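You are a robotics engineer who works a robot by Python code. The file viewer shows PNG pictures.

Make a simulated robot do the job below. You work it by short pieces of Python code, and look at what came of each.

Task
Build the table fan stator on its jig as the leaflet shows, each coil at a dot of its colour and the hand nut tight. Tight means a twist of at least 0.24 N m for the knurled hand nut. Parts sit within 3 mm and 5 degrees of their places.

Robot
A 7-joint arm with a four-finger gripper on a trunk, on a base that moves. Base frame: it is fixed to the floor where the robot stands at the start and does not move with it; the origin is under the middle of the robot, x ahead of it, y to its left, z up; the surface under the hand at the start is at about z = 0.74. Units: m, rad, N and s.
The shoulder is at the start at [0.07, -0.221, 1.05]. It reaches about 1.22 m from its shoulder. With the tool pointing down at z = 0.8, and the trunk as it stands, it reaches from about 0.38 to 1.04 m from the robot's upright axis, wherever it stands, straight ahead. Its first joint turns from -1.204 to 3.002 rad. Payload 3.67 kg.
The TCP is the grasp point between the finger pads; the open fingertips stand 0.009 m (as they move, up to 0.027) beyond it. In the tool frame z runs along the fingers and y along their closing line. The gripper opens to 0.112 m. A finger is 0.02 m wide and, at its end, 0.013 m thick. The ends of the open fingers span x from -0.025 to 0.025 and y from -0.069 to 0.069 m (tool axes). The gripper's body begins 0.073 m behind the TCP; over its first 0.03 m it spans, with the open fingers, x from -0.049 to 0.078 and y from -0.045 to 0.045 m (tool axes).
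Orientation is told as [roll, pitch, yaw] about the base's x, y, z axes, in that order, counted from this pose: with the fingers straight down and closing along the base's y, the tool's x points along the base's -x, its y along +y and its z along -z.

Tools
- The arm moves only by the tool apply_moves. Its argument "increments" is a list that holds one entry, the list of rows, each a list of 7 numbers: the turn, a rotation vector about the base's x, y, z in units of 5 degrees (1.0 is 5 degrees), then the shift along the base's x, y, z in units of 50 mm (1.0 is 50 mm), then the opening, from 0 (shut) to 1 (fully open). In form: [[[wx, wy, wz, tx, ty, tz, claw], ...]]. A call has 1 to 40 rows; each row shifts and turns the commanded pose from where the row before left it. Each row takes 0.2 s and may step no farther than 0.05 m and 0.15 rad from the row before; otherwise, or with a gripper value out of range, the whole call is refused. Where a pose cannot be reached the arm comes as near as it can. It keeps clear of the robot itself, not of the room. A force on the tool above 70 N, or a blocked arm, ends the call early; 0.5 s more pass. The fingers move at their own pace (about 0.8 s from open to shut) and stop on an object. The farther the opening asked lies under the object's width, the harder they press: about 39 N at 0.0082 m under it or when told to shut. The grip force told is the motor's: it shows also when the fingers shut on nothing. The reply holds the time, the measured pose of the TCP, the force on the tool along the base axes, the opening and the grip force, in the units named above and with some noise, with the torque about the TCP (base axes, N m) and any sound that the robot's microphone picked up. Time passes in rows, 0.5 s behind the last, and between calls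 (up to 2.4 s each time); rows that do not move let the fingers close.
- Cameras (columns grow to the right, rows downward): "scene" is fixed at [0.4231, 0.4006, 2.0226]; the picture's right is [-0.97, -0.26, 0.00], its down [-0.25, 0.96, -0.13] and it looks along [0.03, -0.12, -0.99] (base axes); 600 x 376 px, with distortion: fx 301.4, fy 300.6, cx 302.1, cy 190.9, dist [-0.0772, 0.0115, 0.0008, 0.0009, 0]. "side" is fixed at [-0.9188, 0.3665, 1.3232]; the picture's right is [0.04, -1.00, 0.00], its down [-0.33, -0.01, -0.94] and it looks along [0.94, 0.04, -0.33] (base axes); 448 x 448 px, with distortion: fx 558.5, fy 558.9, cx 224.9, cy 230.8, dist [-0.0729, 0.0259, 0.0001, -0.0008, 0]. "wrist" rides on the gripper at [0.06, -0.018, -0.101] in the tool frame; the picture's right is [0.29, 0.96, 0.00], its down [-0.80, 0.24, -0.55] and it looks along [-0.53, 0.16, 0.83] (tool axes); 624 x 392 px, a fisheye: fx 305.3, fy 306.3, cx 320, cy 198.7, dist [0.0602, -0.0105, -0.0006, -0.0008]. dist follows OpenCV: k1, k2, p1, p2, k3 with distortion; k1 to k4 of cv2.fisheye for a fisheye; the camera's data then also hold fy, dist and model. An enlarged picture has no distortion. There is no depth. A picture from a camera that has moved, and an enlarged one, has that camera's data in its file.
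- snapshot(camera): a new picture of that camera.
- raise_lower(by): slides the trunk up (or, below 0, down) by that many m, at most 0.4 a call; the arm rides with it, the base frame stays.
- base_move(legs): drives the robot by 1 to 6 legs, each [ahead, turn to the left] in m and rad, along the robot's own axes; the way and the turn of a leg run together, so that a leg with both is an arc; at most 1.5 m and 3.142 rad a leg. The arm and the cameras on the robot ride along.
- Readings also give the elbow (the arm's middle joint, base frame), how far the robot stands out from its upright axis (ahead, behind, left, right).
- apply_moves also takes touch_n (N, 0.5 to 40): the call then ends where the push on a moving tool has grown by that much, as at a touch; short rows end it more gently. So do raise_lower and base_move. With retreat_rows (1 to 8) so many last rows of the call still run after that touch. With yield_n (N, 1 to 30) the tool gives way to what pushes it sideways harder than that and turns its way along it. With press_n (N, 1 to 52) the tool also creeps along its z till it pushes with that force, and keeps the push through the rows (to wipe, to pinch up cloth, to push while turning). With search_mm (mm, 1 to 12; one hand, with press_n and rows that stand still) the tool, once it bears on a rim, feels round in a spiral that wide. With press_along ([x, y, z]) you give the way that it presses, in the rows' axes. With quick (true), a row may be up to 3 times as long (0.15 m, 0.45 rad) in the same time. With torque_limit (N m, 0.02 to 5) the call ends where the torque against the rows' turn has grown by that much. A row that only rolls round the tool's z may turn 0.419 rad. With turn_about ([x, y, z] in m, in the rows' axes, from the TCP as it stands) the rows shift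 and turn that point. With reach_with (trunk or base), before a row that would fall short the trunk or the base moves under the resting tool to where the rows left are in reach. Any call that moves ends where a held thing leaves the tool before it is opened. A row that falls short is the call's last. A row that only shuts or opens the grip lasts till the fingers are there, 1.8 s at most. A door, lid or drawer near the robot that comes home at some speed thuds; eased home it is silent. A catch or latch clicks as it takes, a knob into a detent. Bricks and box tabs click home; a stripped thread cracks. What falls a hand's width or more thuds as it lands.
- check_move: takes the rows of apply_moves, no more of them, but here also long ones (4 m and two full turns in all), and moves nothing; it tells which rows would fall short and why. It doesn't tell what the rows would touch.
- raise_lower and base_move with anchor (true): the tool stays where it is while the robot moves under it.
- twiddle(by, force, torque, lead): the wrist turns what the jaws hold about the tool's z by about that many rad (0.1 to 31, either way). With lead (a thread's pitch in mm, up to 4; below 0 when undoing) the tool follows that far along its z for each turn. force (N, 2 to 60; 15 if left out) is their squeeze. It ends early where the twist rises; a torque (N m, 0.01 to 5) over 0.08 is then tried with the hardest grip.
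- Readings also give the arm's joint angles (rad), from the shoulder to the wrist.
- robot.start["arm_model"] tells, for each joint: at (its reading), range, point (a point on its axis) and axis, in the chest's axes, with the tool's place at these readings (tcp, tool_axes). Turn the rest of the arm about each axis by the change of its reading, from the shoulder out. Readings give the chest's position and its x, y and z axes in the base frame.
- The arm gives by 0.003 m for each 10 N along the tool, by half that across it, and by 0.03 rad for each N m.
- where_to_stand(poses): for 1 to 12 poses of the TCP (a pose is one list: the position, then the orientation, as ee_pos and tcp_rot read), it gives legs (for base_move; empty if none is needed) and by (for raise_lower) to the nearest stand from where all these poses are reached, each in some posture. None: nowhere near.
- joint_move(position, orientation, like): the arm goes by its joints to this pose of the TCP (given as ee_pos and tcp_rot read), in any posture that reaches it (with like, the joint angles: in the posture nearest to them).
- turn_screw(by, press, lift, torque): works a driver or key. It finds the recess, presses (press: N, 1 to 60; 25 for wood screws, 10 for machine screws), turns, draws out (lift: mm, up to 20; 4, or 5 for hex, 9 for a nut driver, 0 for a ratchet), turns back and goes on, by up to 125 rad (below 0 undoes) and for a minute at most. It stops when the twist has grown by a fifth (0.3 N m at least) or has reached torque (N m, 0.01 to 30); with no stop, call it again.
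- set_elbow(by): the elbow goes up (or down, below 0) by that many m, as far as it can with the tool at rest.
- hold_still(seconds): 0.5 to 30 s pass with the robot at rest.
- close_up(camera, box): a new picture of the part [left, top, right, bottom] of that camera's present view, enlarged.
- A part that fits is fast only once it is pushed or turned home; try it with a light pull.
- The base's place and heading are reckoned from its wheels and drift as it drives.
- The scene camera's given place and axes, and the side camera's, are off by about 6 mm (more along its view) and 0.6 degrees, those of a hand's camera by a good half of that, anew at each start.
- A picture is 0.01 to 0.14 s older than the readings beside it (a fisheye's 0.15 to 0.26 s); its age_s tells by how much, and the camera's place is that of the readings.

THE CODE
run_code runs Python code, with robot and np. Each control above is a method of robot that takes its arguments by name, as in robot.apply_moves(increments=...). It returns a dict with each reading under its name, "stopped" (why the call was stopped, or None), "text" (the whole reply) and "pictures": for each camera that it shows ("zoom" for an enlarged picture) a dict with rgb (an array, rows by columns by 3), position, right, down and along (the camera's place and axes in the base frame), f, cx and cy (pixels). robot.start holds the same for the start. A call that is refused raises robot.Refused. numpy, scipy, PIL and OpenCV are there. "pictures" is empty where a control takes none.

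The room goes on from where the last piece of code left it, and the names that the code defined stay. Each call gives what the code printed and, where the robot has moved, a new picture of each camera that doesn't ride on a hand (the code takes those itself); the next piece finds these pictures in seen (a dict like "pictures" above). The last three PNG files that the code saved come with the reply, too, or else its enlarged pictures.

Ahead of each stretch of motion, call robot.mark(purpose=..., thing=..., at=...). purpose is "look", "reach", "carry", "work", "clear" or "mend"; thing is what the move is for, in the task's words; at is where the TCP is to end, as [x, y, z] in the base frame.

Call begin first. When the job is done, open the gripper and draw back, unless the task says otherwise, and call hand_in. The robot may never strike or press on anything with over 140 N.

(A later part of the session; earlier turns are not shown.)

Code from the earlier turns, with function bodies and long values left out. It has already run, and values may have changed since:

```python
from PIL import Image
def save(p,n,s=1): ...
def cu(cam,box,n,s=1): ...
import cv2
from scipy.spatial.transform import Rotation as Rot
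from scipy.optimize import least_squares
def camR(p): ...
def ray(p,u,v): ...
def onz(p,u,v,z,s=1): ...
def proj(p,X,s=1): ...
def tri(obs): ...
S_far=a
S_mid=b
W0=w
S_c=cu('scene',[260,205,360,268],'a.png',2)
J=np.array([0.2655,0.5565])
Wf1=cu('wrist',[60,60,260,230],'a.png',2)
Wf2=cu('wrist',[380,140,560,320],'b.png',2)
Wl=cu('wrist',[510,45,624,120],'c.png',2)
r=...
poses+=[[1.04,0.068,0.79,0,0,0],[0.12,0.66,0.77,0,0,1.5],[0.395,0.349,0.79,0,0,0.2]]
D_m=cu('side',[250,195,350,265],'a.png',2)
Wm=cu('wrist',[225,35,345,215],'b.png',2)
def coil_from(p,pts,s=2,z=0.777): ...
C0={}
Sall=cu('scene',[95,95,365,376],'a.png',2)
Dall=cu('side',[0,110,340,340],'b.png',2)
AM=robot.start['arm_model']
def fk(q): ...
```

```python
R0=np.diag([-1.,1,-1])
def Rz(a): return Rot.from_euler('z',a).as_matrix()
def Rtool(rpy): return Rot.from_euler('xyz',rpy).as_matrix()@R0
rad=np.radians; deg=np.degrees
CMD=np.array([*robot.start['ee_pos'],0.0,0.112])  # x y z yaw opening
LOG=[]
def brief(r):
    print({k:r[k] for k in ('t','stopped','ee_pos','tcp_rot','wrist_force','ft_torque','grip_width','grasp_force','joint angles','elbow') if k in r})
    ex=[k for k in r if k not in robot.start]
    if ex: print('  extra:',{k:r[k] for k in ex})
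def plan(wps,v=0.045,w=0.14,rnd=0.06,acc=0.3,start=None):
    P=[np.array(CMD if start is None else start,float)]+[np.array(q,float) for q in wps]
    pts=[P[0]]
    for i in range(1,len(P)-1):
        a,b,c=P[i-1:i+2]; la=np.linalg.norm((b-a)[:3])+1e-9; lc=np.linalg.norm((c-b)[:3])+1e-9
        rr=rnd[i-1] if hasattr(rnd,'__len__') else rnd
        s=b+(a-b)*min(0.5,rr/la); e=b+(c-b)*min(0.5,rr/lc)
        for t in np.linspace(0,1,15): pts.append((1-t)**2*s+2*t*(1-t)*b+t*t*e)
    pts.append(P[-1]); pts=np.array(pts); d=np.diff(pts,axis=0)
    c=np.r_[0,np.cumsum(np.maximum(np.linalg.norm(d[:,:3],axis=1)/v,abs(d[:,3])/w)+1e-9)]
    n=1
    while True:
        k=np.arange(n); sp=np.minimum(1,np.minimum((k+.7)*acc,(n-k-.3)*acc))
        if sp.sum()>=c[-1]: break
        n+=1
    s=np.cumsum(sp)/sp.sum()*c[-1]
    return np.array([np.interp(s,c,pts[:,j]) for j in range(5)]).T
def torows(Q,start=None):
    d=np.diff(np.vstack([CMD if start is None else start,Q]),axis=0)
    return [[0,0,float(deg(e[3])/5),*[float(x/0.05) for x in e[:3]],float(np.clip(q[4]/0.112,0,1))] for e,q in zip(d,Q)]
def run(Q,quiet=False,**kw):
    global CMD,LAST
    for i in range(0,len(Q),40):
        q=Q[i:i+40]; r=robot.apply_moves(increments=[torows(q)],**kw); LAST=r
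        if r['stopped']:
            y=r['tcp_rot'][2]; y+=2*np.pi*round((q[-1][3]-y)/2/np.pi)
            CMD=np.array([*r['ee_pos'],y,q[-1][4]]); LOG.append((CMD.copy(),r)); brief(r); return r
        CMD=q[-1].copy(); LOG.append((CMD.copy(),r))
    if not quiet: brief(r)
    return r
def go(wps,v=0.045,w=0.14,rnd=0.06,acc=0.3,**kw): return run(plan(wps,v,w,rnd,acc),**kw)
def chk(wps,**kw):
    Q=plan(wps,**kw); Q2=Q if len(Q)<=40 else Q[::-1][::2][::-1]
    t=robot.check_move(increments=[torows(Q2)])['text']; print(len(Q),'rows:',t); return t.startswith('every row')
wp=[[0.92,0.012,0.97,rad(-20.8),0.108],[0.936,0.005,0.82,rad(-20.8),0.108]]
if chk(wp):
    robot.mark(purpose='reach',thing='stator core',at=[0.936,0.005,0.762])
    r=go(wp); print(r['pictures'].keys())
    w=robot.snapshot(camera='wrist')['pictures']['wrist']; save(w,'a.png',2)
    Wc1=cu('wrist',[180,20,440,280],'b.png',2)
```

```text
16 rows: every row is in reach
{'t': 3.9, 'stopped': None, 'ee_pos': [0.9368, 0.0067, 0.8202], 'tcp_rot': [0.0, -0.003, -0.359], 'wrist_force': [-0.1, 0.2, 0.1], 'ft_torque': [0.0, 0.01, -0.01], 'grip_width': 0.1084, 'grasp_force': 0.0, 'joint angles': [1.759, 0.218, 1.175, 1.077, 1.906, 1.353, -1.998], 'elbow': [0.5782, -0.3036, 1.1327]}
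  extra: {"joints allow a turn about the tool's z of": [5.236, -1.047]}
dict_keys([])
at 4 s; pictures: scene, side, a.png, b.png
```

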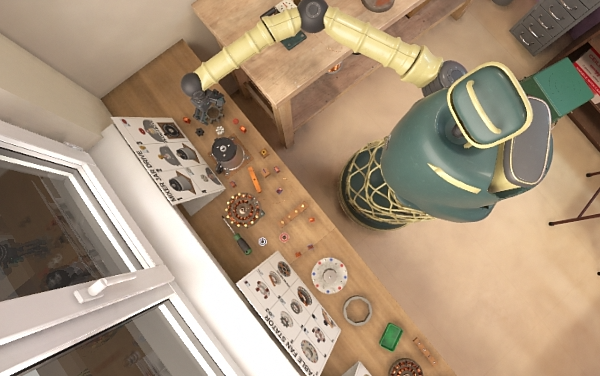

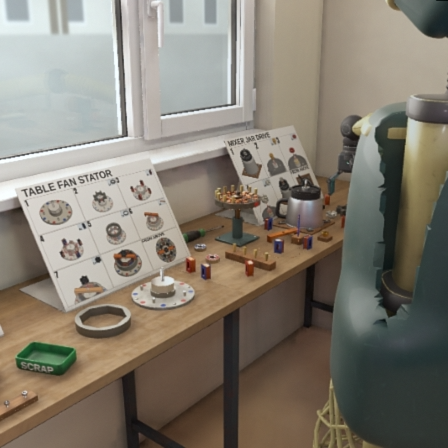

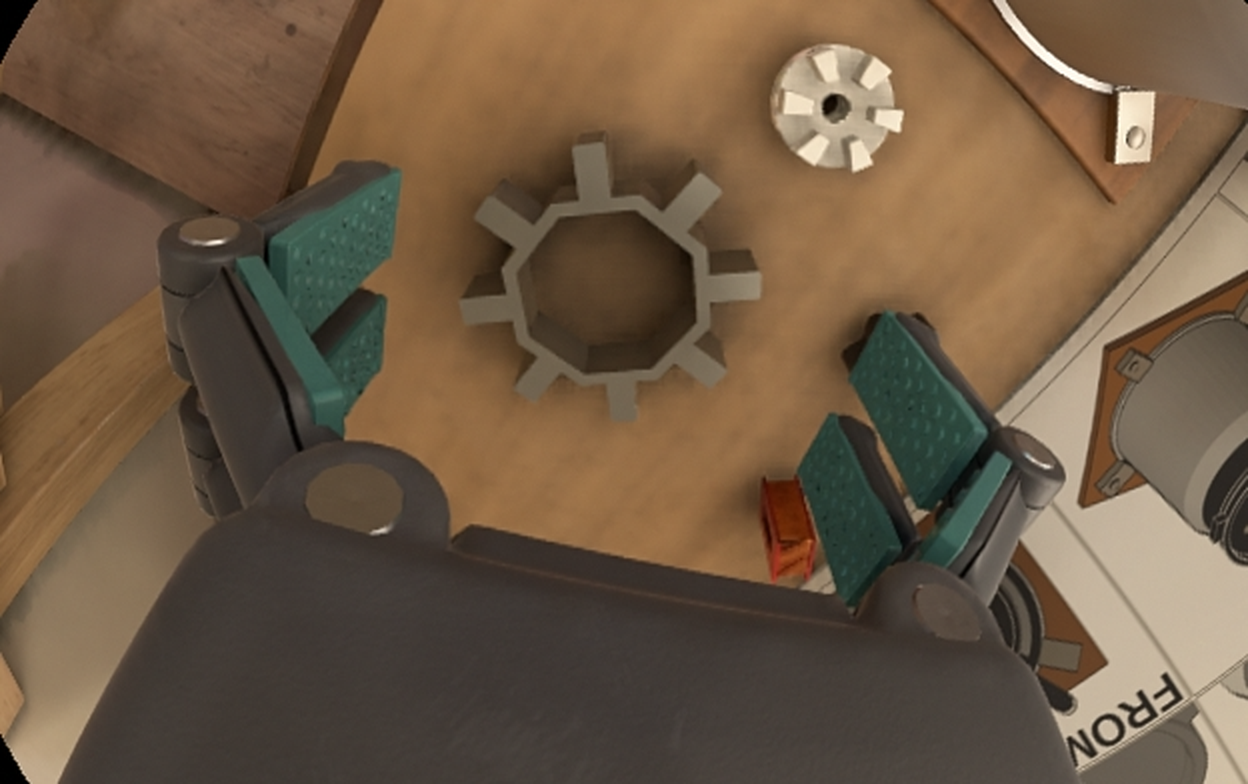

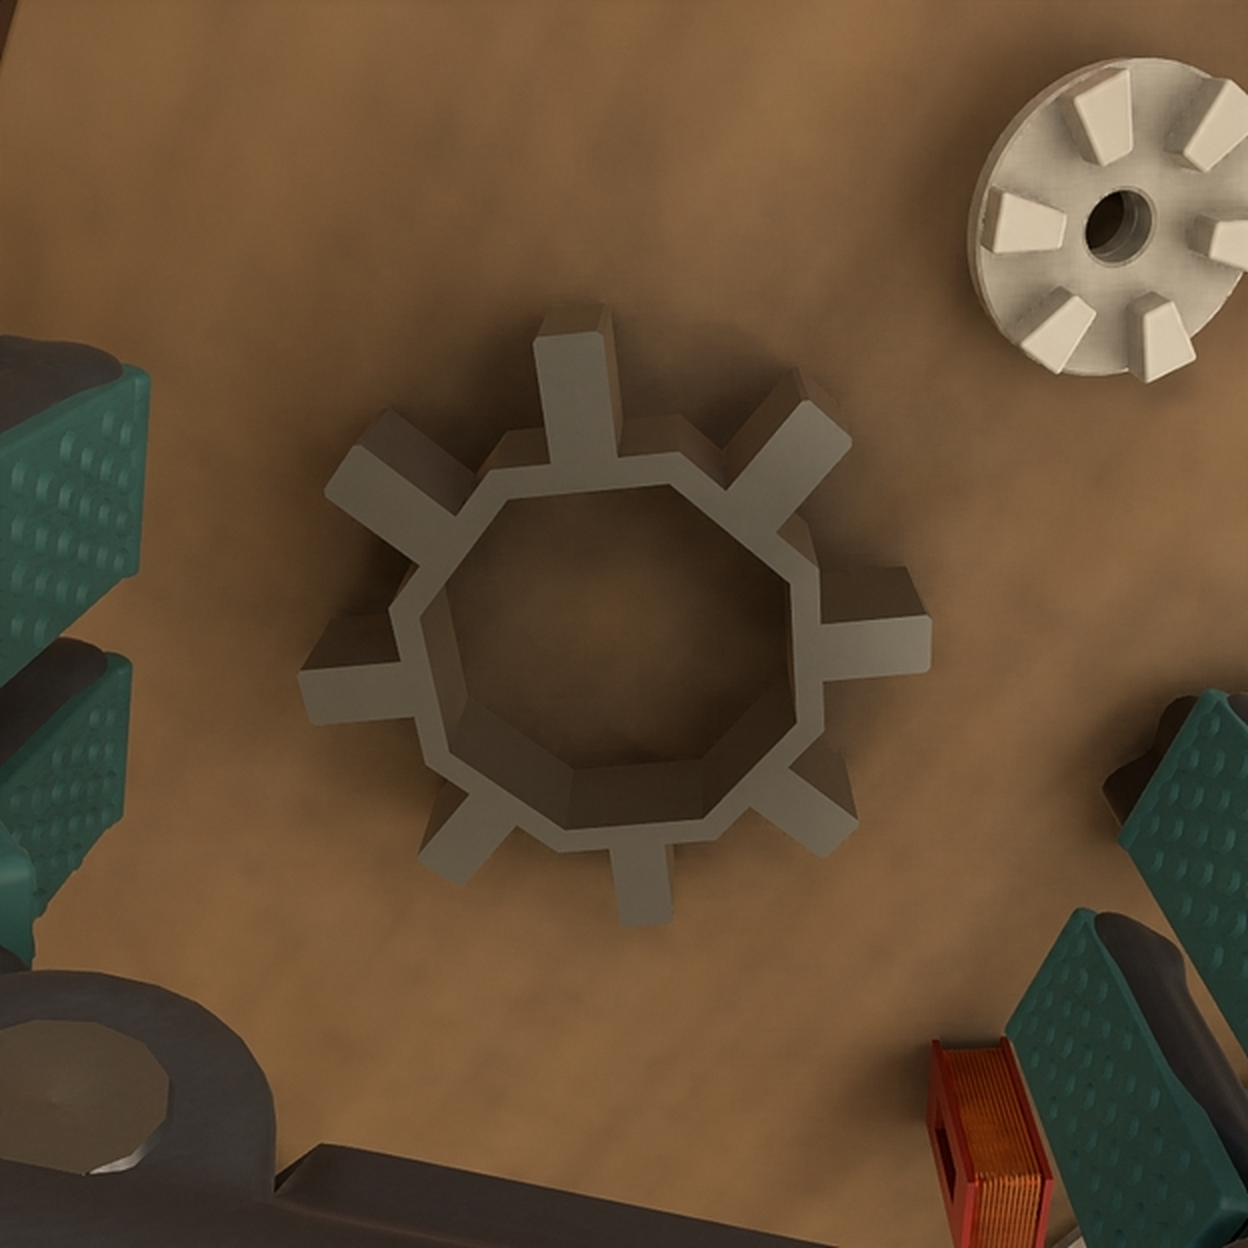

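```python
from scipy.ndimage import map_coordinates, gaussian_filter, gaussian_filter1d
def find_edges(p,segs,rng,n=8,thr=3.0,near=0.0):
    if '_f' not in p: p['_f']=np.sqrt(p['rgb'].astype(np.float32)/255)*255
    im=p['_f'];H,W=im.shape[:2];out=[]
    ts=np.arange(-rng-1,rng+1.01,0.25)
    for i,s in enumerate(segs):
        a,b=proj(p,s); L=np.linalg.norm(b-a)
        if L<2: continue
        e=(b-a)/L; nn=np.array([-e[1],e[0]]); m=int(np.clip(L/5,1,n))
        for t in (np.arange(m)+.5)/m*0.8+0.1:
            c=a+(b-a)*t
            if not(rng+3<c[0]<W-rng-4 and rng+3<c[1]<H-rng-4): continue
            P=c[None,None]+ts[:,None,None]*nn+np.array([-1.5,0,1.5])[None,:,None]*e
            pr=np.stack([map_coordinates(im[...,k],[P[...,1],P[...,0]],order=1).mean(1) for k in range(3)],1)
            g=np.linalg.norm(gaussian_filter1d(pr,2.5,axis=0,order=1),axis=1)*4
            gw=g*np.exp(-near*(ts/rng)**2)
            pk=[j for j in range(4,len(ts)-4) if g[j]>=g[j-1] and g[j]>g[j+1] and g[j]>thr]
            if not pk: continue
            j=max(pk,key=lambda j:gw[j]); dd=0.5*(g[j-1]-g[j+1])/(g[j-1]-2*g[j]+g[j+1]-1e-9)
            out.append((i,*(c+nn*(ts[j]+dd*.25))))
    return np.array(out).reshape(-1,3)
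def eres(p,segs,E):
    segs=np.asarray(segs); idx=E[:,0].astype(int); a=proj(p,segs[idx,0]); b=proj(p,segs[idx,1]); e=b-a; e/=np.linalg.norm(e,axis=1)[:,None]
    d=E[:,1:]-a; return d[:,0]*e[:,1]-d[:,1]*e[:,0]
def fit(ps,model,x0,free,rngs=(12,6,3,2),verbose=True,prior=None):
    if isinstance(ps,dict): ps=[ps]
    x=np.array(x0,float); free=list(free); xp=x.copy()
    for rg in rngs:
        xr=x.copy()
        Es=[find_edges(p,model(x,p,xr),rg,near=0.7) for p in ps]
        def f(y):
            xx=x.copy(); xx[free]=y
            rs=[eres(p,model(xx,p,xr),E) for p,E in zip(ps,Es)]
            if prior: rs.append(np.array([(xx[k]-xp[k])/s for k,s in prior.items()]))
            return np.concatenate(rs)
        s=least_squares(f,x[free],loss='cauchy',f_scale=max(0.4,rg/6),x_scale=0.001); x[free]=s.x
    if verbose: print('fit',x,'n',len(s.fun),'med %.2f inl %.2f'%(np.median(abs(s.fun)),np.mean(abs(s.fun)<1)))
    return x
def draw(p,segs,name,s=2,col=(0,255,0)):
    im=np.array(Image.fromarray(p['rgb']).resize((p['rgb'].shape[1]*s,p['rgb'].shape[0]*s),Image.LANCZOS))
    for sg in segs:
        a,b=proj(p,sg,s); cv2.line(im,tuple(int(v) for v in np.round(a*16)),tuple(int(v) for v in np.round(b*16)),col,1,cv2.LINE_AA,4)
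    if name: Image.fromarray(im).save(name)
    return im
def place(S,x):  # x: x y z yaw rx ry
    return np.asarray(S)@(Rot.from_rotvec([x[4],x[5],0]).as_matrix()@Rz(x[3])).T+x[:3]
t8=np.tan(np.pi/8)
def core_m(x,p=None,xr=None):
    ri,ro,rt,hw=x[6:10]
    one=np.array([[[ri,-ri*t8,0],[ri,ri*t8,0]],[[ro,-ro*t8,0],[ro,-hw,0]],[[ro,hw,0],[ro,ro*t8,0]],[[ro,hw,0],[rt,hw,0]],[[ro,-hw,0],[rt,-hw,0]],[[rt,-hw*.8,0],[rt,hw*.8,0]]])
    return place(np.concatenate([one@Rz(k*np.pi/4).T for k in range(8)]),x)
iv=[(508,499),(669,484),(790,583),(797,722),(703,819),(566,830),(450,752),(420,615)]
V=np.array([onz(Wc1,*q,0.76,2) for q in iv]); c=V.mean(0); print(c,np.linalg.norm(V-c,axis=1)*np.cos(np.pi/8))
xc=fit(Wc1,core_m,[*c,rad(1.7),0,0,.0265,.0305,.0462,.0045],[0,1,3,4,5,6,7,8,9],rngs=(5,3,2))
draw(Wc1,core_m(xc),'a.png')
xs=fit(S_far,core_m,[0.9359,0.0049,.76,rad(1.7),0,0,*xc[6:]],[0,1,3,6,7,8,9],rngs=(2,1.5))
# height of the core from a vertical edge
for top,bot in [((566,830),(574,768)),((703,819),(701,758)),((450,752),(468,697))]:
    X=onz(Wc1,*top,.76,2); zs=np.linspace(.73,.75,201); print(zs[np.argmin([np.linalg.norm(proj(Wc1,[*X[:2],z],2)[0]-bot) for z in zs])])
def cam_in_tool(p,r):
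    R=Rtool(r['tcp_rot']); return R.T@(p['position']-np.array(r['ee_pos'])),R.T@camR(p)
print(cam_in_tool(W0,robot.start)); print(cam_in_tool(Wc1,r))
def toolp(p,r):
    t,R=cam_in_tool(p,r); q=dict(p); q.update(position=t,right=R[:,0],down=R[:,1],along=R[:,2]); return q
def ony(p,u,v,y,s=2):
    d=ray(p,(u+.5)/s-.5,(v+.5)/s-.5); o=p['position']; return o+d*(y-o[1])/d[1]
q1=toolp(Wf1,robot.start); q2=toolp(Wf2,robot.start)
for q in [(937,420),(926,632),(921,718),(913,887),(634,582)]: print(ony(q1,*q,-0.056))
for q in [(363,197),(254,384),(200,467),(113,620),(640,520)]: print(ony(q2,*q,0.056))
```

```text
[ 0.9456 -0.0018  0.76  ] [0.0251 0.025  0.0251 0.0251 0.0252 0.0251 0.0251 0.0251]
fit [ 0.9457 -0.0019  0.76    0.0289  0.0015  0.0048  0.0251  0.029   0.044   0.0043] n 306 med 0.04 inl 1.00
fit [0.9365 0.0045 0.76   0.0325 0.     0.     0.0265 0.0307 0.0465 0.0045] n 108 med 0.04 inl 1.00
0.7407
0.7408
0.7417
(array([ 0.0603, -0.0179, -0.0987]), array([[ 0.2898, -0.7966, -0.5305],
       [ 0.957 ,  0.2405,  0.1618],
       [-0.0013, -0.5546,  0.8321]]))
(array([ 0.0607, -0.0172, -0.1   ]), array([[ 0.2884, -0.7975, -0.5301],
       [ 0.9575,  0.2395,  0.1608],
       [-0.0013, -0.5538,  0.8326]]))
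[ 0.0246 -0.056   0.0138]
[ 0.0055 -0.056   0.014 ]
[-0.0032 -0.056   0.0139]
[-0.023  -0.056   0.0143]
[ 0.0256 -0.056  -0.0307]
[0.0208 0.056  0.0245]
[0.0006 0.056  0.0241]
[-0.0101  0.056   0.0248]
[-0.0303  0.056   0.024 ]
[ 0.0212  0.056  -0.0226]
at 4 s; pictures: a.png
```

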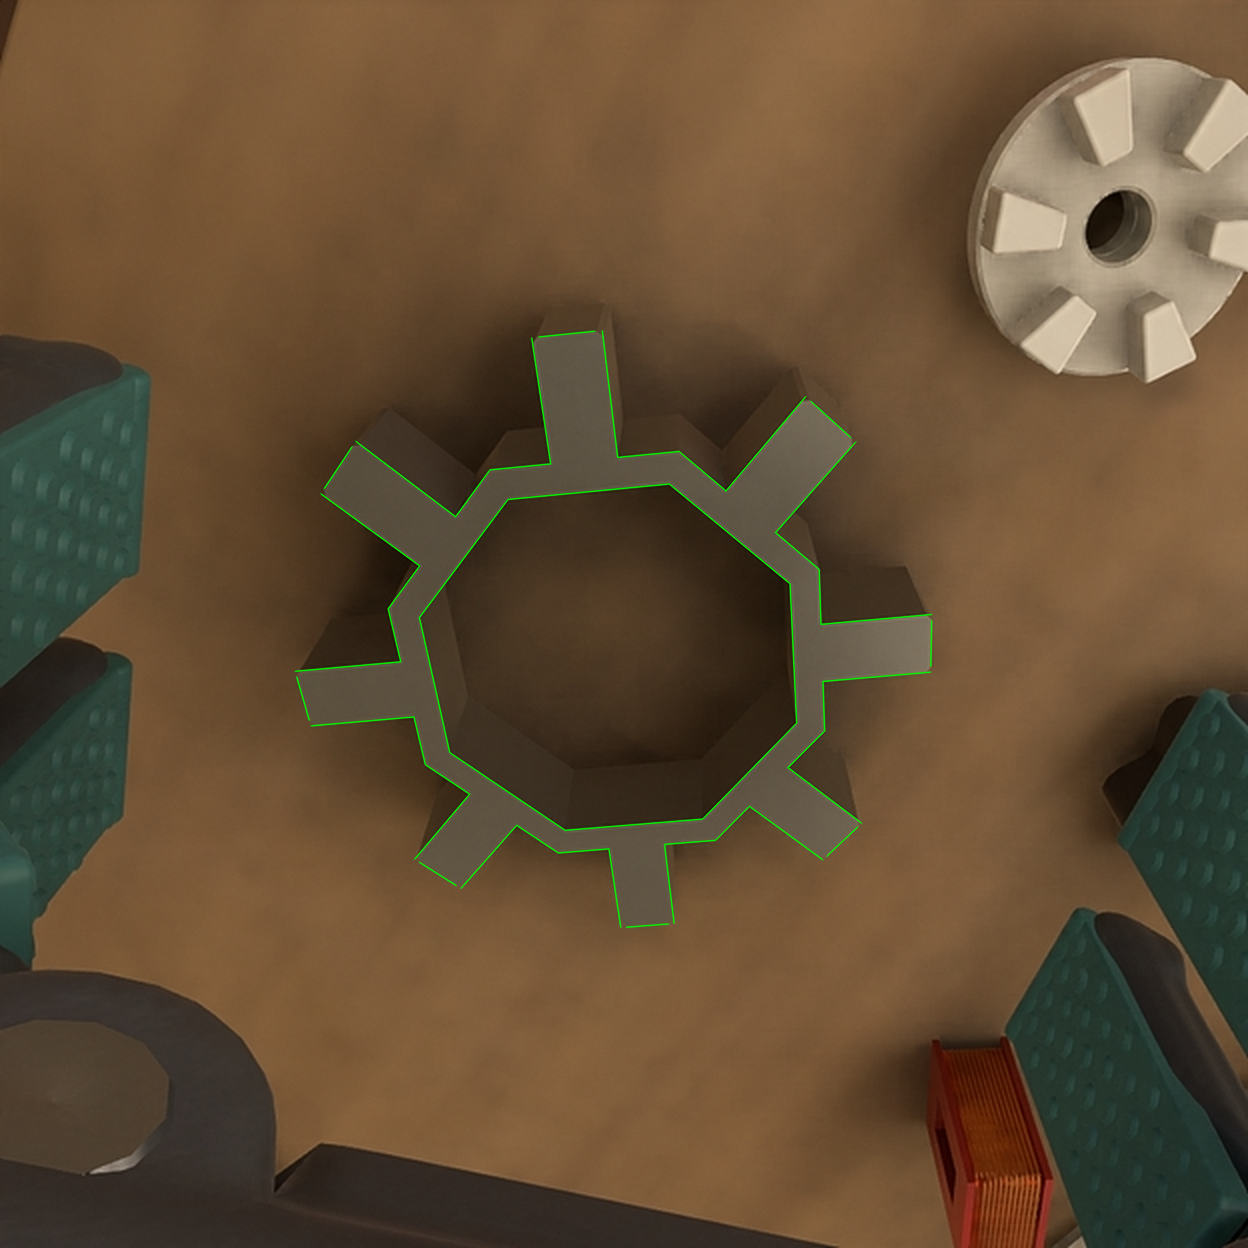

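```python
TN=np.array([0.0602,-0.0178,-0.1005])
RN=Rot.from_matrix([cam_in_tool(W0,robot.start)[1],cam_in_tool(Wc1,r)[1]]).mean().as_matrix()
def tool_of(p):
    R=Rot.from_matrix(camR(p.get('raw',p))).as_matrix()@RN.T; return p.get('raw',p)['position']-R@TN,R
def rpy(R): return Rot.from_matrix(R@R0).as_euler('xyz')
TC=np.array([0.0636,-0.0158,-0.1105]); RC=RN.copy()
def cal(p):
    t,R=tool_of(p); q=dict(p); q['raw']=p.get('raw',p); Rc=R@RC; q.update(position=t+R@TC,right=Rc[:,0],down=Rc[:,1],along=Rc[:,2]); return q
def fkw(r):
    t,R,_=fk(r['joint angles']); A=np.array(r['chest axes']).T; return A@t+r['chest position'],A@R
for p,rr in ((W0,robot.start),(Wc1,r)): print(tool_of(p)[0],rpy(tool_of(p)[1]),rr['ee_pos'],fkw(rr)[0],rr['chest position'])
r=go([[0.9455,-0.0005,0.80,rad(-20.9),0.108],[0.9462,-0.001,0.765,rad(-21),0.108]],v=0.02)
Wc2=cu('wrist',[120,60,500,340],'b.png',2)
print(tool_of(Wc2)[0],rpy(tool_of(Wc2)[1]),fkw(r)[0],r['chest position'])
dims=xc[6:]*0.0465/xc[8]; print(dims)
x1=fit(cal(Wc1),core_m,[.947,0.0005,.761,rad(1.7),0,0,*dims],range(6))
x2=fit(cal(Wc2),core_m,x1,range(6)); draw(cal(Wc2),core_m(x2),'b.png')
```

```text
[0.5804 0.261  1.0252] [ 0.0002  0.0006 -0.0003] [0.5805, 0.261, 1.0269] [0.5795 0.261  1.0258] [0.0006, -0.0005, 1.0501]
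[0.9364 0.0074 0.8197] [-0.0002 -0.0026 -0.3597] [0.9368, 0.0067, 0.8202] [0.9373 0.0076 0.82  ] [0.0006, -0.0006, 1.0498]
{'t': 5.4, 'stopped': None, 'ee_pos': [0.945, -0.0009, 0.7654], 'tcp_rot': [-0.001, -0.001, -0.366], 'wrist_force': [0.8, 0.6, 0.4], 'ft_torque': [0.02, -0.05, 0.02], 'grip_width': 0.1084, 'grasp_force': 0.0, 'joint angles': [1.696, 0.208, 1.159, 1.037, 1.883, 1.309, -2.014], 'elbow': [0.5835, -0.2948, 1.1002]}
  extra: {"joints allow a turn about the tool's z of": [5.236, -0.873]}
[ 0.9455 -0.0021  0.765 ] [-0.002  -0.0002 -0.3687] [0.9452 0.0005 0.7644] [0.0008, -0.0006, 1.0498]
[0.0265 0.0307 0.0465 0.0045]
fit [0.9472 0.0004 0.7609 0.0289 0.0015 0.005  0.0265 0.0307 0.0465 0.0045] n 304 med 0.04 inl 1.00
fit [ 0.9485 -0.0017  0.7577  0.0278  0.0004  0.0062  0.0265  0.0307  0.0465  0.0045] n 280 med 0.04 inl 1.00
at 5 s; pictures: scene, side, b.png
```

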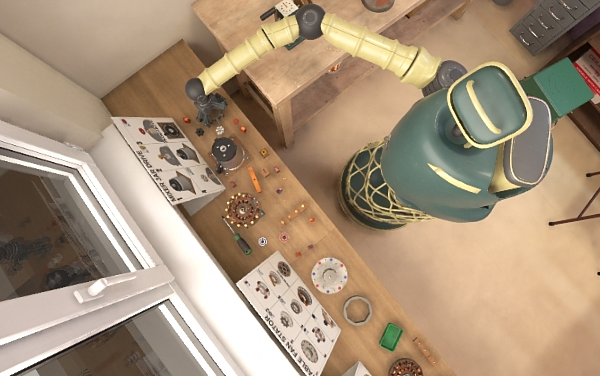

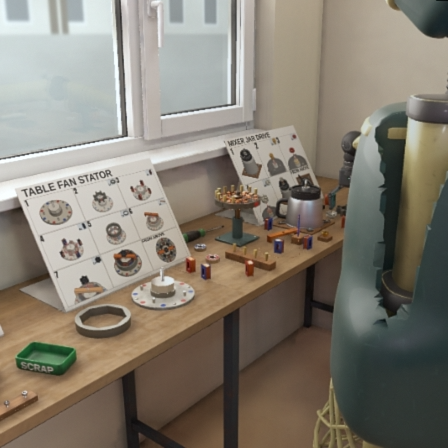

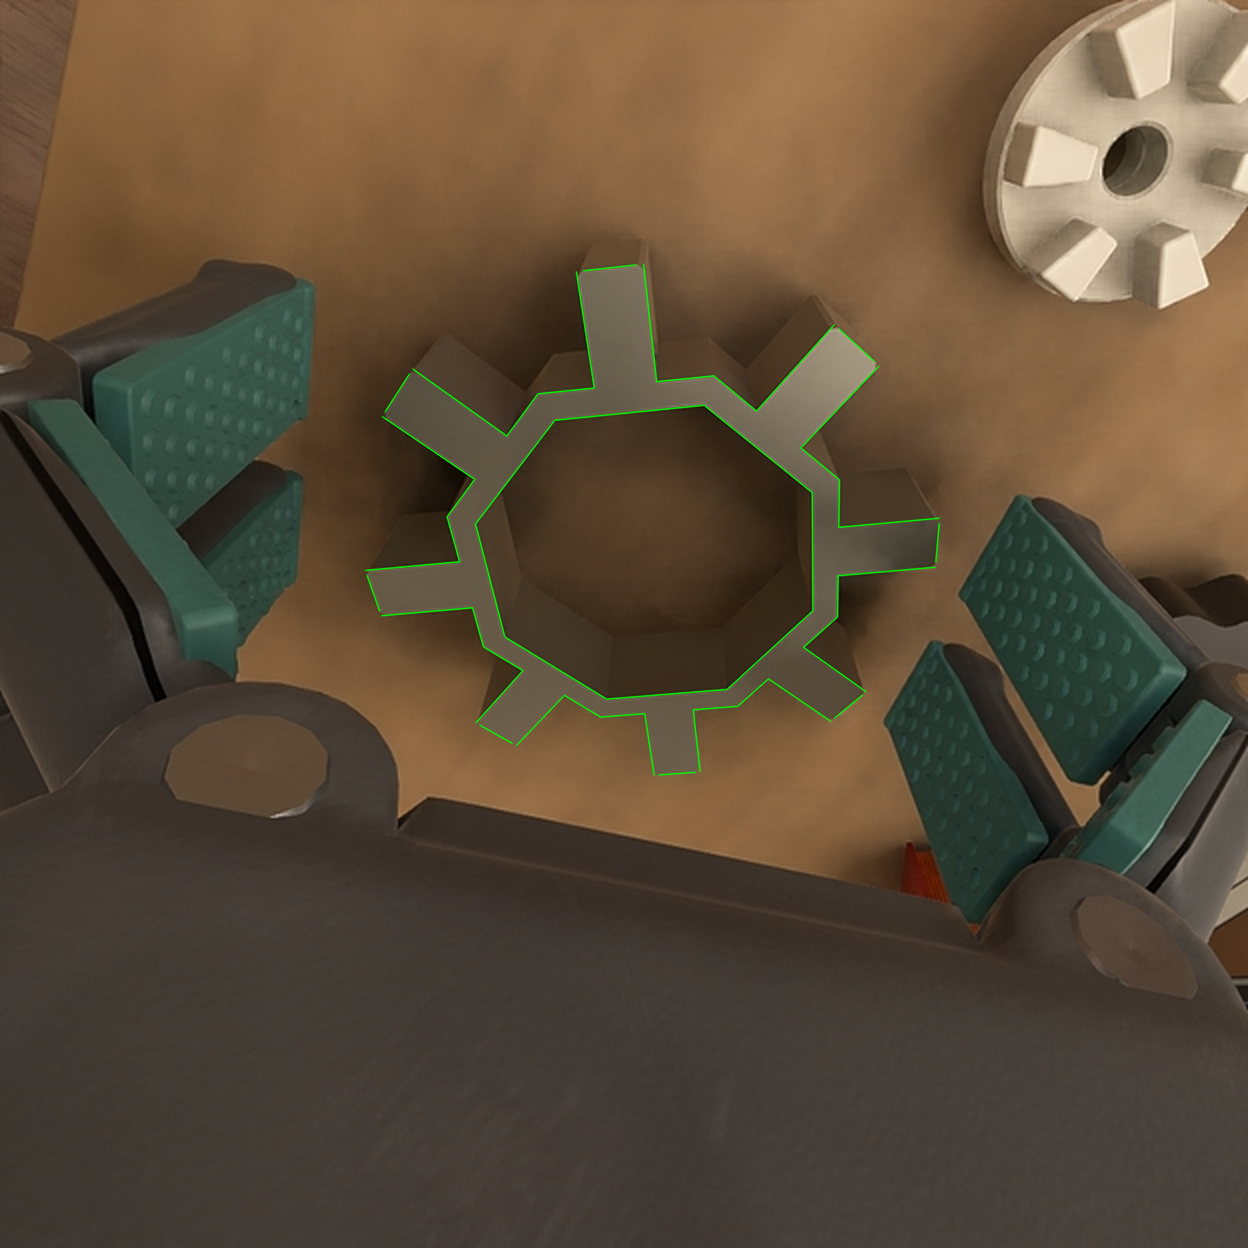

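```python
for i in range(3):
    Wc3=cu('wrist',[120,60,500,340],'b.png',1)
    print(Wc3['age_s'],tool_of(Wc3)[0],rpy(tool_of(Wc3)[1]))
    x3=fit(cal(Wc3),core_m,x2,range(6))
Wc4=cu('wrist',[170,90,440,330],'b.png',1);x4=fit(cal(Wc4),core_m,x3,range(6))
print(r['text'])
Sx=cu('scene',[170,75,270,145],'a.png',2)
```

```text
0.205 [ 0.9455 -0.0021  0.765 ] [-0.002  -0.0002 -0.3687]
fit [ 0.9485 -0.0017  0.7577  0.0278  0.0004  0.0062  0.0265  0.0307  0.0465  0.0045] n 280 med 0.04 inl 1.00
0.205 [ 0.9455 -0.0021  0.765 ] [-0.002  -0.0002 -0.3687]
fit [ 0.9485 -0.0017  0.7577  0.0278  0.0004  0.0063  0.0265  0.0307  0.0465  0.0045] n 280 med 0.04 inl 1.00
0.205 [ 0.9455 -0.0021  0.765 ] [-0.002  -0.0002 -0.3687]
fit [ 0.9485 -0.0017  0.7577  0.0278  0.0004  0.0063  0.0265  0.0307  0.0465  0.0045] n 280 med 0.05 inl 1.00
fit [ 0.9486 -0.0016  0.7577  0.028   0.001   0.0054  0.0265  0.0307  0.0465  0.0045] n 345 med 0.05 inl 1.00
t: 5.4
ee_pos: [0.945, -0.0009, 0.7654]
tcp_rot: [-0.001, -0.001, -0.366]
wrist_force: [0.8, 0.6, 0.4]
ft_torque: [0.02, -0.05, 0.02]
grip_width: 0.1084
grasp_force: 0.0
joint angles: [1.696, 0.208, 1.159, 1.037, 1.883, 1.309, -2.014]
elbow: [0.5835, -0.2948, 1.1002]
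joints allow a turn about the tool's z of: [5.236, -0.873]
trunk travel left (down, up): [-0.498, 0.342]
robot x, y, heading: [0.0026, -0.0018, 0.003]
stands out: [1.008, 0.28, 0.3, 0.394]
chest position: [0.0008, -0.0006, 1.0498]
chest axes: [[1.0, 0.0, -0.0004], [0.0, 1.0, 0.0002], [0.0004, -0.0002, 1.0]]
at 5 s; pictures: b.png, a.png
```

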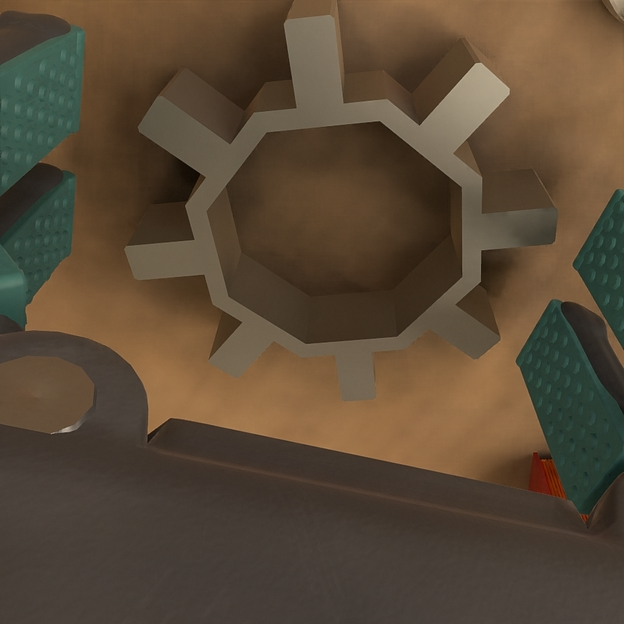

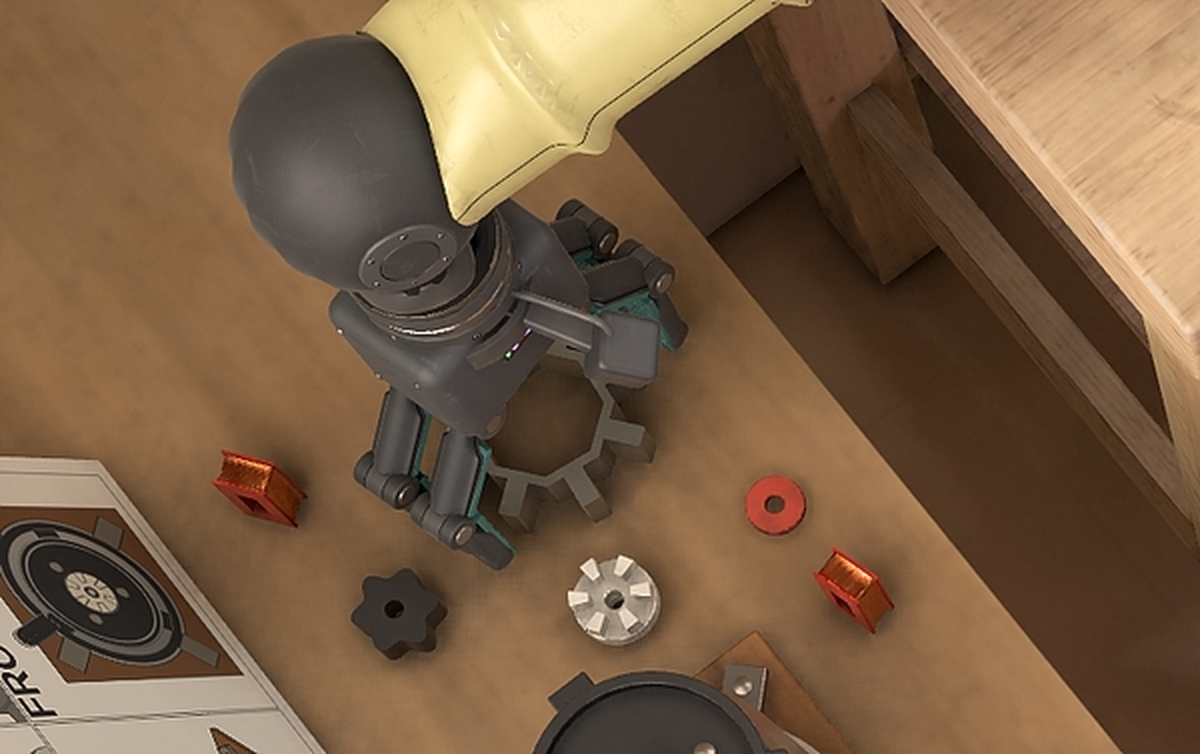

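```python
r=robot.hold_still(seconds=0.5); brief(r)
Wc3=cu('wrist',[120,60,500,340],'b.png',1)
print(Wc3['age_s'],tool_of(Wc3)[0],rpy(tool_of(Wc3)[1]),fkw(r)[0])
x3=fit(cal(Wc3),core_m,x2,range(6))
print(x3[:3]-tool_of(Wc3)[0], x2[:3]-tool_of(Wc2)[0])
```

```text
{'t': 5.9, 'stopped': None, 'ee_pos': [0.945, -0.0011, 0.7657], 'tcp_rot': [-0.001, -0.001, -0.366], 'wrist_force': [-0.4, 0.3, -0.5], 'ft_torque': [0.01, 0.04, 0.01], 'grip_width': 0.1084, 'grasp_force': 0.1, 'joint angles': [1.698, 0.209, 1.159, 1.037, 1.881, 1.309, -2.014], 'elbow': [0.5827, -0.2939, 1.0973]}
  extra: {'mean force': [0.01, 0.22, 0.37]}
0.181 [ 0.9455 -0.0023  0.7653] [-0.0018 -0.0007 -0.369 ] [ 0.9462 -0.0007  0.7663]
fit [ 0.9483 -0.0021  0.7598  0.0279  0.0009  0.0059  0.0265  0.0307  0.0465  0.0045] n 280 med 0.04 inl 1.00
[ 0.0029  0.0002 -0.0056] [ 0.003   0.0004 -0.0073]
at 6 s; pictures: scene, side, b.png
```

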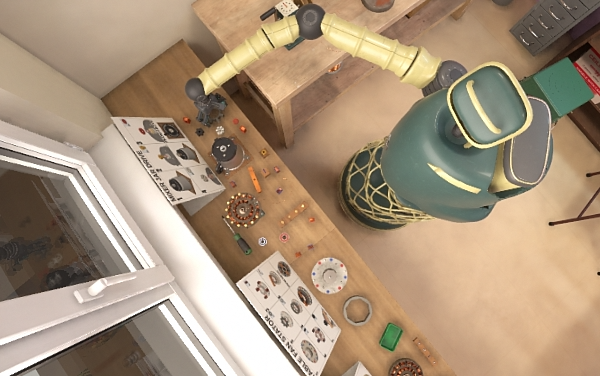

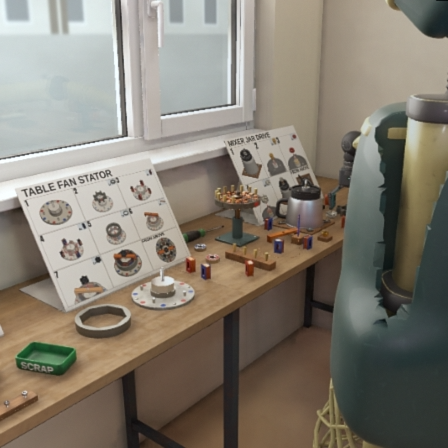

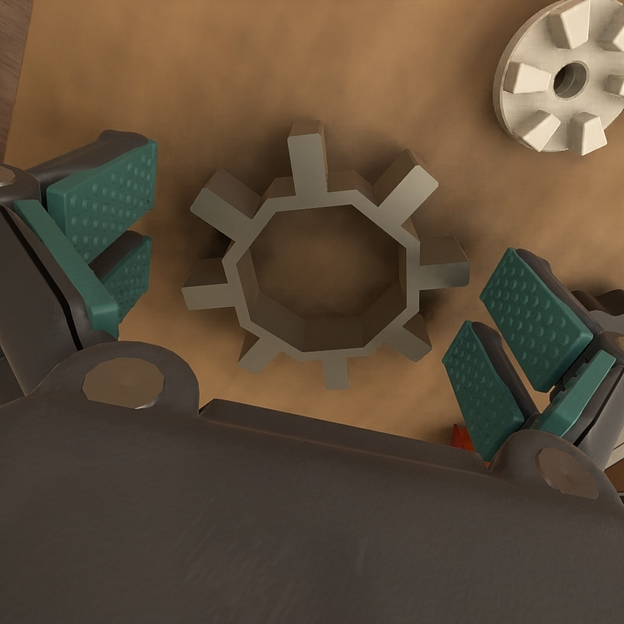

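```python
def go(wps,v=0.045,w=0.14,rnd=0.06,acc=0.3,still=3,pre=None,**kw):
    Q=plan(wps,v,w,rnd,acc,start=None if pre is None else pre[-1])
    if pre is not None: Q=np.vstack([pre,Q])
    if still: Q=np.vstack([Q,np.tile(Q[-1],(still,1))])
    return run(Q,**kw)
def rel(dx=0,dy=0,dz=0,dyaw=0,op=None,base=None):
    q=(CMD if base is None else np.array(base))+np.array([dx,dy,dz,dyaw,0.]); 
    if op is not None: q[4]=op
    return q
def intool(p):
    q=dict(p); q['raw']=p.get('raw',p); Rc=R0@RC; q.update(position=R0@TC,right=Rc[:,0],down=Rc[:,1],along=Rc[:,2]); return q   # frame: TCP origin, base-like axes at yaw 0
q=rel(0.0028,0,0,0,0.098)
r=run(np.array([q,rel(base=q,op=0.076),rel(base=q,op=0.076),rel(base=q,op=0.076)]))
Wc5=cu('wrist',[120,60,500,340],'b.png',1)
xh=fit(intool(Wc5),core_m,[0,0,-0.0056,rad(22.5),0,0,*dims],range(6)); draw(intool(Wc5),core_m(xh),'b.png')
```

```text
{'t': 6.9, 'stopped': None, 'ee_pos': [0.9479, -0.0006, 0.7646], 'tcp_rot': [0.001, -0.001, -0.366], 'wrist_force': [0.4, 1.2, 0.7], 'ft_torque': [0.0, -0.11, 0.04], 'grip_width': 0.0897, 'grasp_force': 38.6, 'joint angles': [1.695, 0.208, 1.161, 1.028, 1.883, 1.309, -2.021], 'elbow': [0.5838, -0.2955, 1.1005]}
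  extra: {'mean force': [-0.25, 0.73, 1.18], "joints allow a turn about the tool's z of": [5.236, -0.873]}
fit [ 0.0008 -0.0006 -0.0056  0.39   -0.0022  0.0065  0.0265  0.0307  0.0465  0.0045] n 283 med 0.05 inl 1.00
at 7 s; pictures: scene, side, b.png
```

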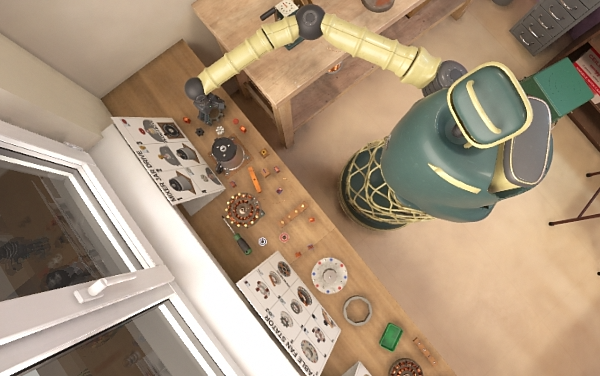

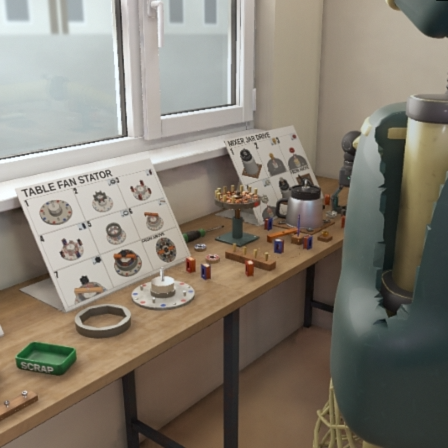

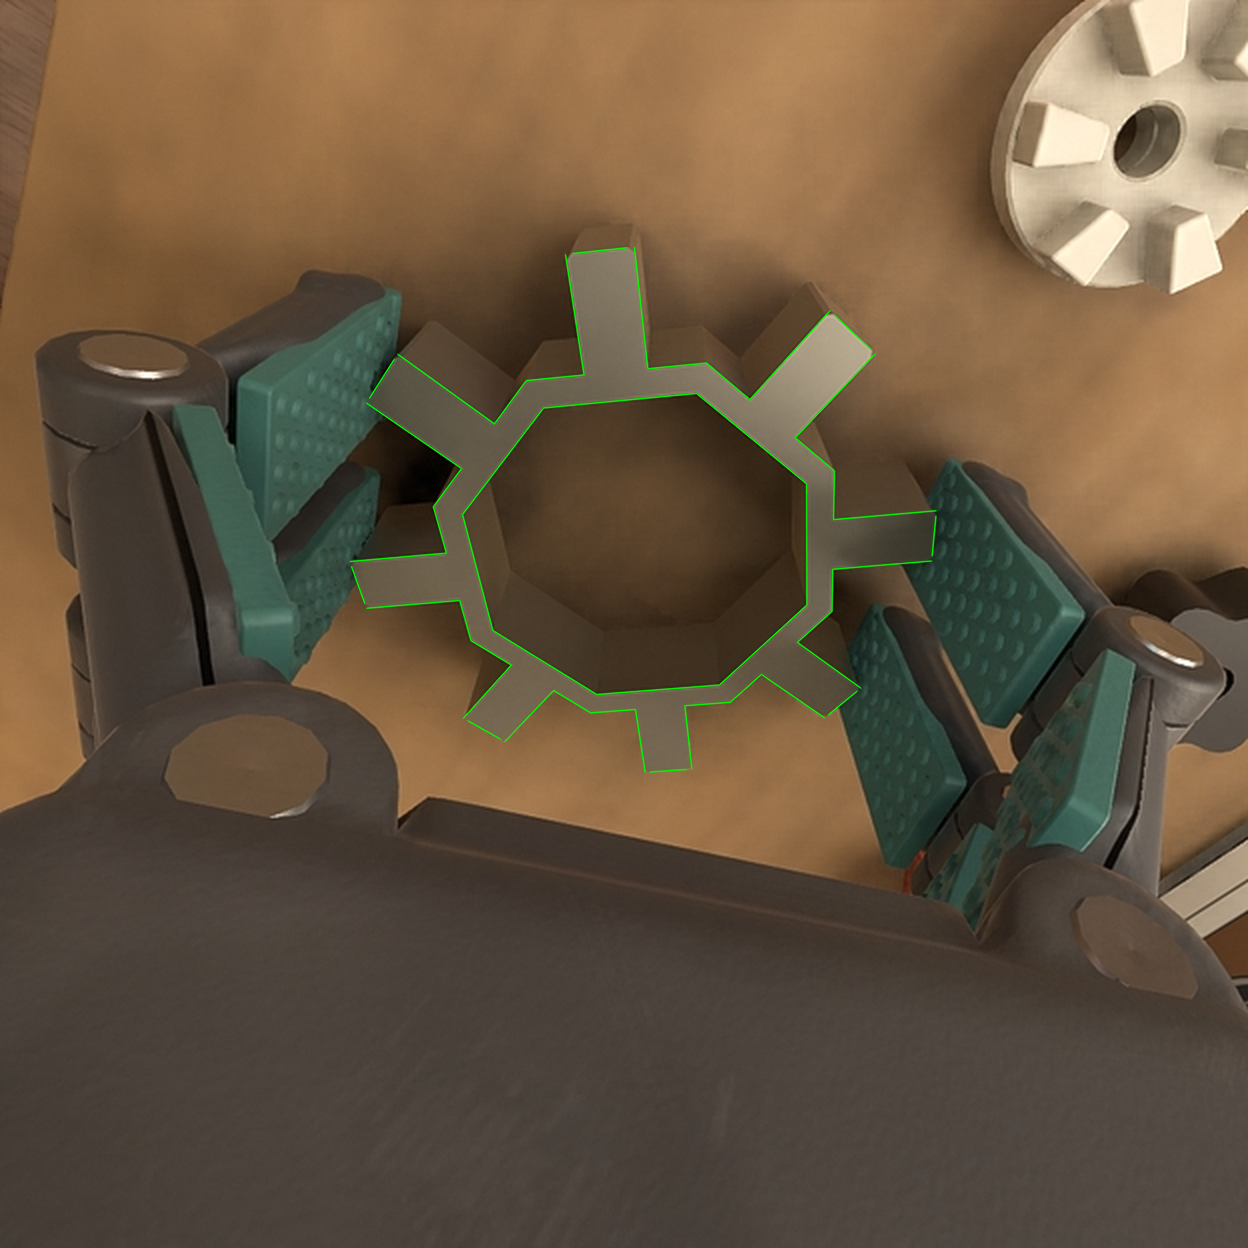

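```python
robot.mark(purpose='carry',thing='stator core',at=[0.27,0.555,0.785])
wp=[rel(dz=0.09),[0.80,0.01,0.92,rad(-23),0.076],[0.613,0.073,0.93,rad(-26.3),0.076]]
if chk(wp):
    r=go(wp,still=0)
    if not r['stopped']:
        r=robot.base_move(legs=[[0,1.0]]); print(r['text'])
        CMD=np.array([*r['ee_pos'],r['tcp_rot'][2],0.076])
        w=robot.snapshot(camera='wrist')['pictures']['wrist']; save(w,'a.png',2)
        Wj1=cu('wrist',[170,0,450,300],'b.png',2)
```

```text
13 rows: every row is in reach
{'t': 10.0, 'stopped': None, 'ee_pos': [0.6134, 0.0717, 0.9303], 'tcp_rot': [-0.003, 0.003, -0.455], 'wrist_force': [-0.3, -0.2, -2.3], 'ft_torque': [0.0, 0.02, 0.02], 'grip_width': 0.0897, 'grasp_force': 39.2, 'joint angles': [2.066, 0.379, 1.225, 1.941, 1.962, 1.285, -1.265], 'elbow': [0.5132, -0.3826, 1.2734]}
  extra: {"joints allow a turn about the tool's z of": [4.887, -1.745]}
t: 12.9
ee_pos: [0.2741, 0.5533, 0.9297]
tcp_rot: [0.0, 0.004, 0.541]
wrist_force: [0.1, 0.4, -2.3]
ft_torque: [-0.01, -0.01, 0.0]
grip_width: 0.0897
grasp_force: 38.6
joint angles: [2.066, 0.379, 1.225, 1.941, 1.962, 1.285, -1.264]
elbow: [0.6001, 0.2205, 1.2734]
trunk travel left (down, up): [-0.498, 0.342]
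robot x, y, heading: [-0.0029, -0.0017, 0.994]
stands out: [0.665, 0.28, 0.3, 0.465]
chest position: [0.001, -0.0005, 1.0497]
chest axes: [[0.5455, 0.8381, -0.0003], [-0.8381, 0.5455, 0.0005], [0.0006, 0.0, 1.0]]
at 13 s; pictures: scene, side, a.png, b.png
```

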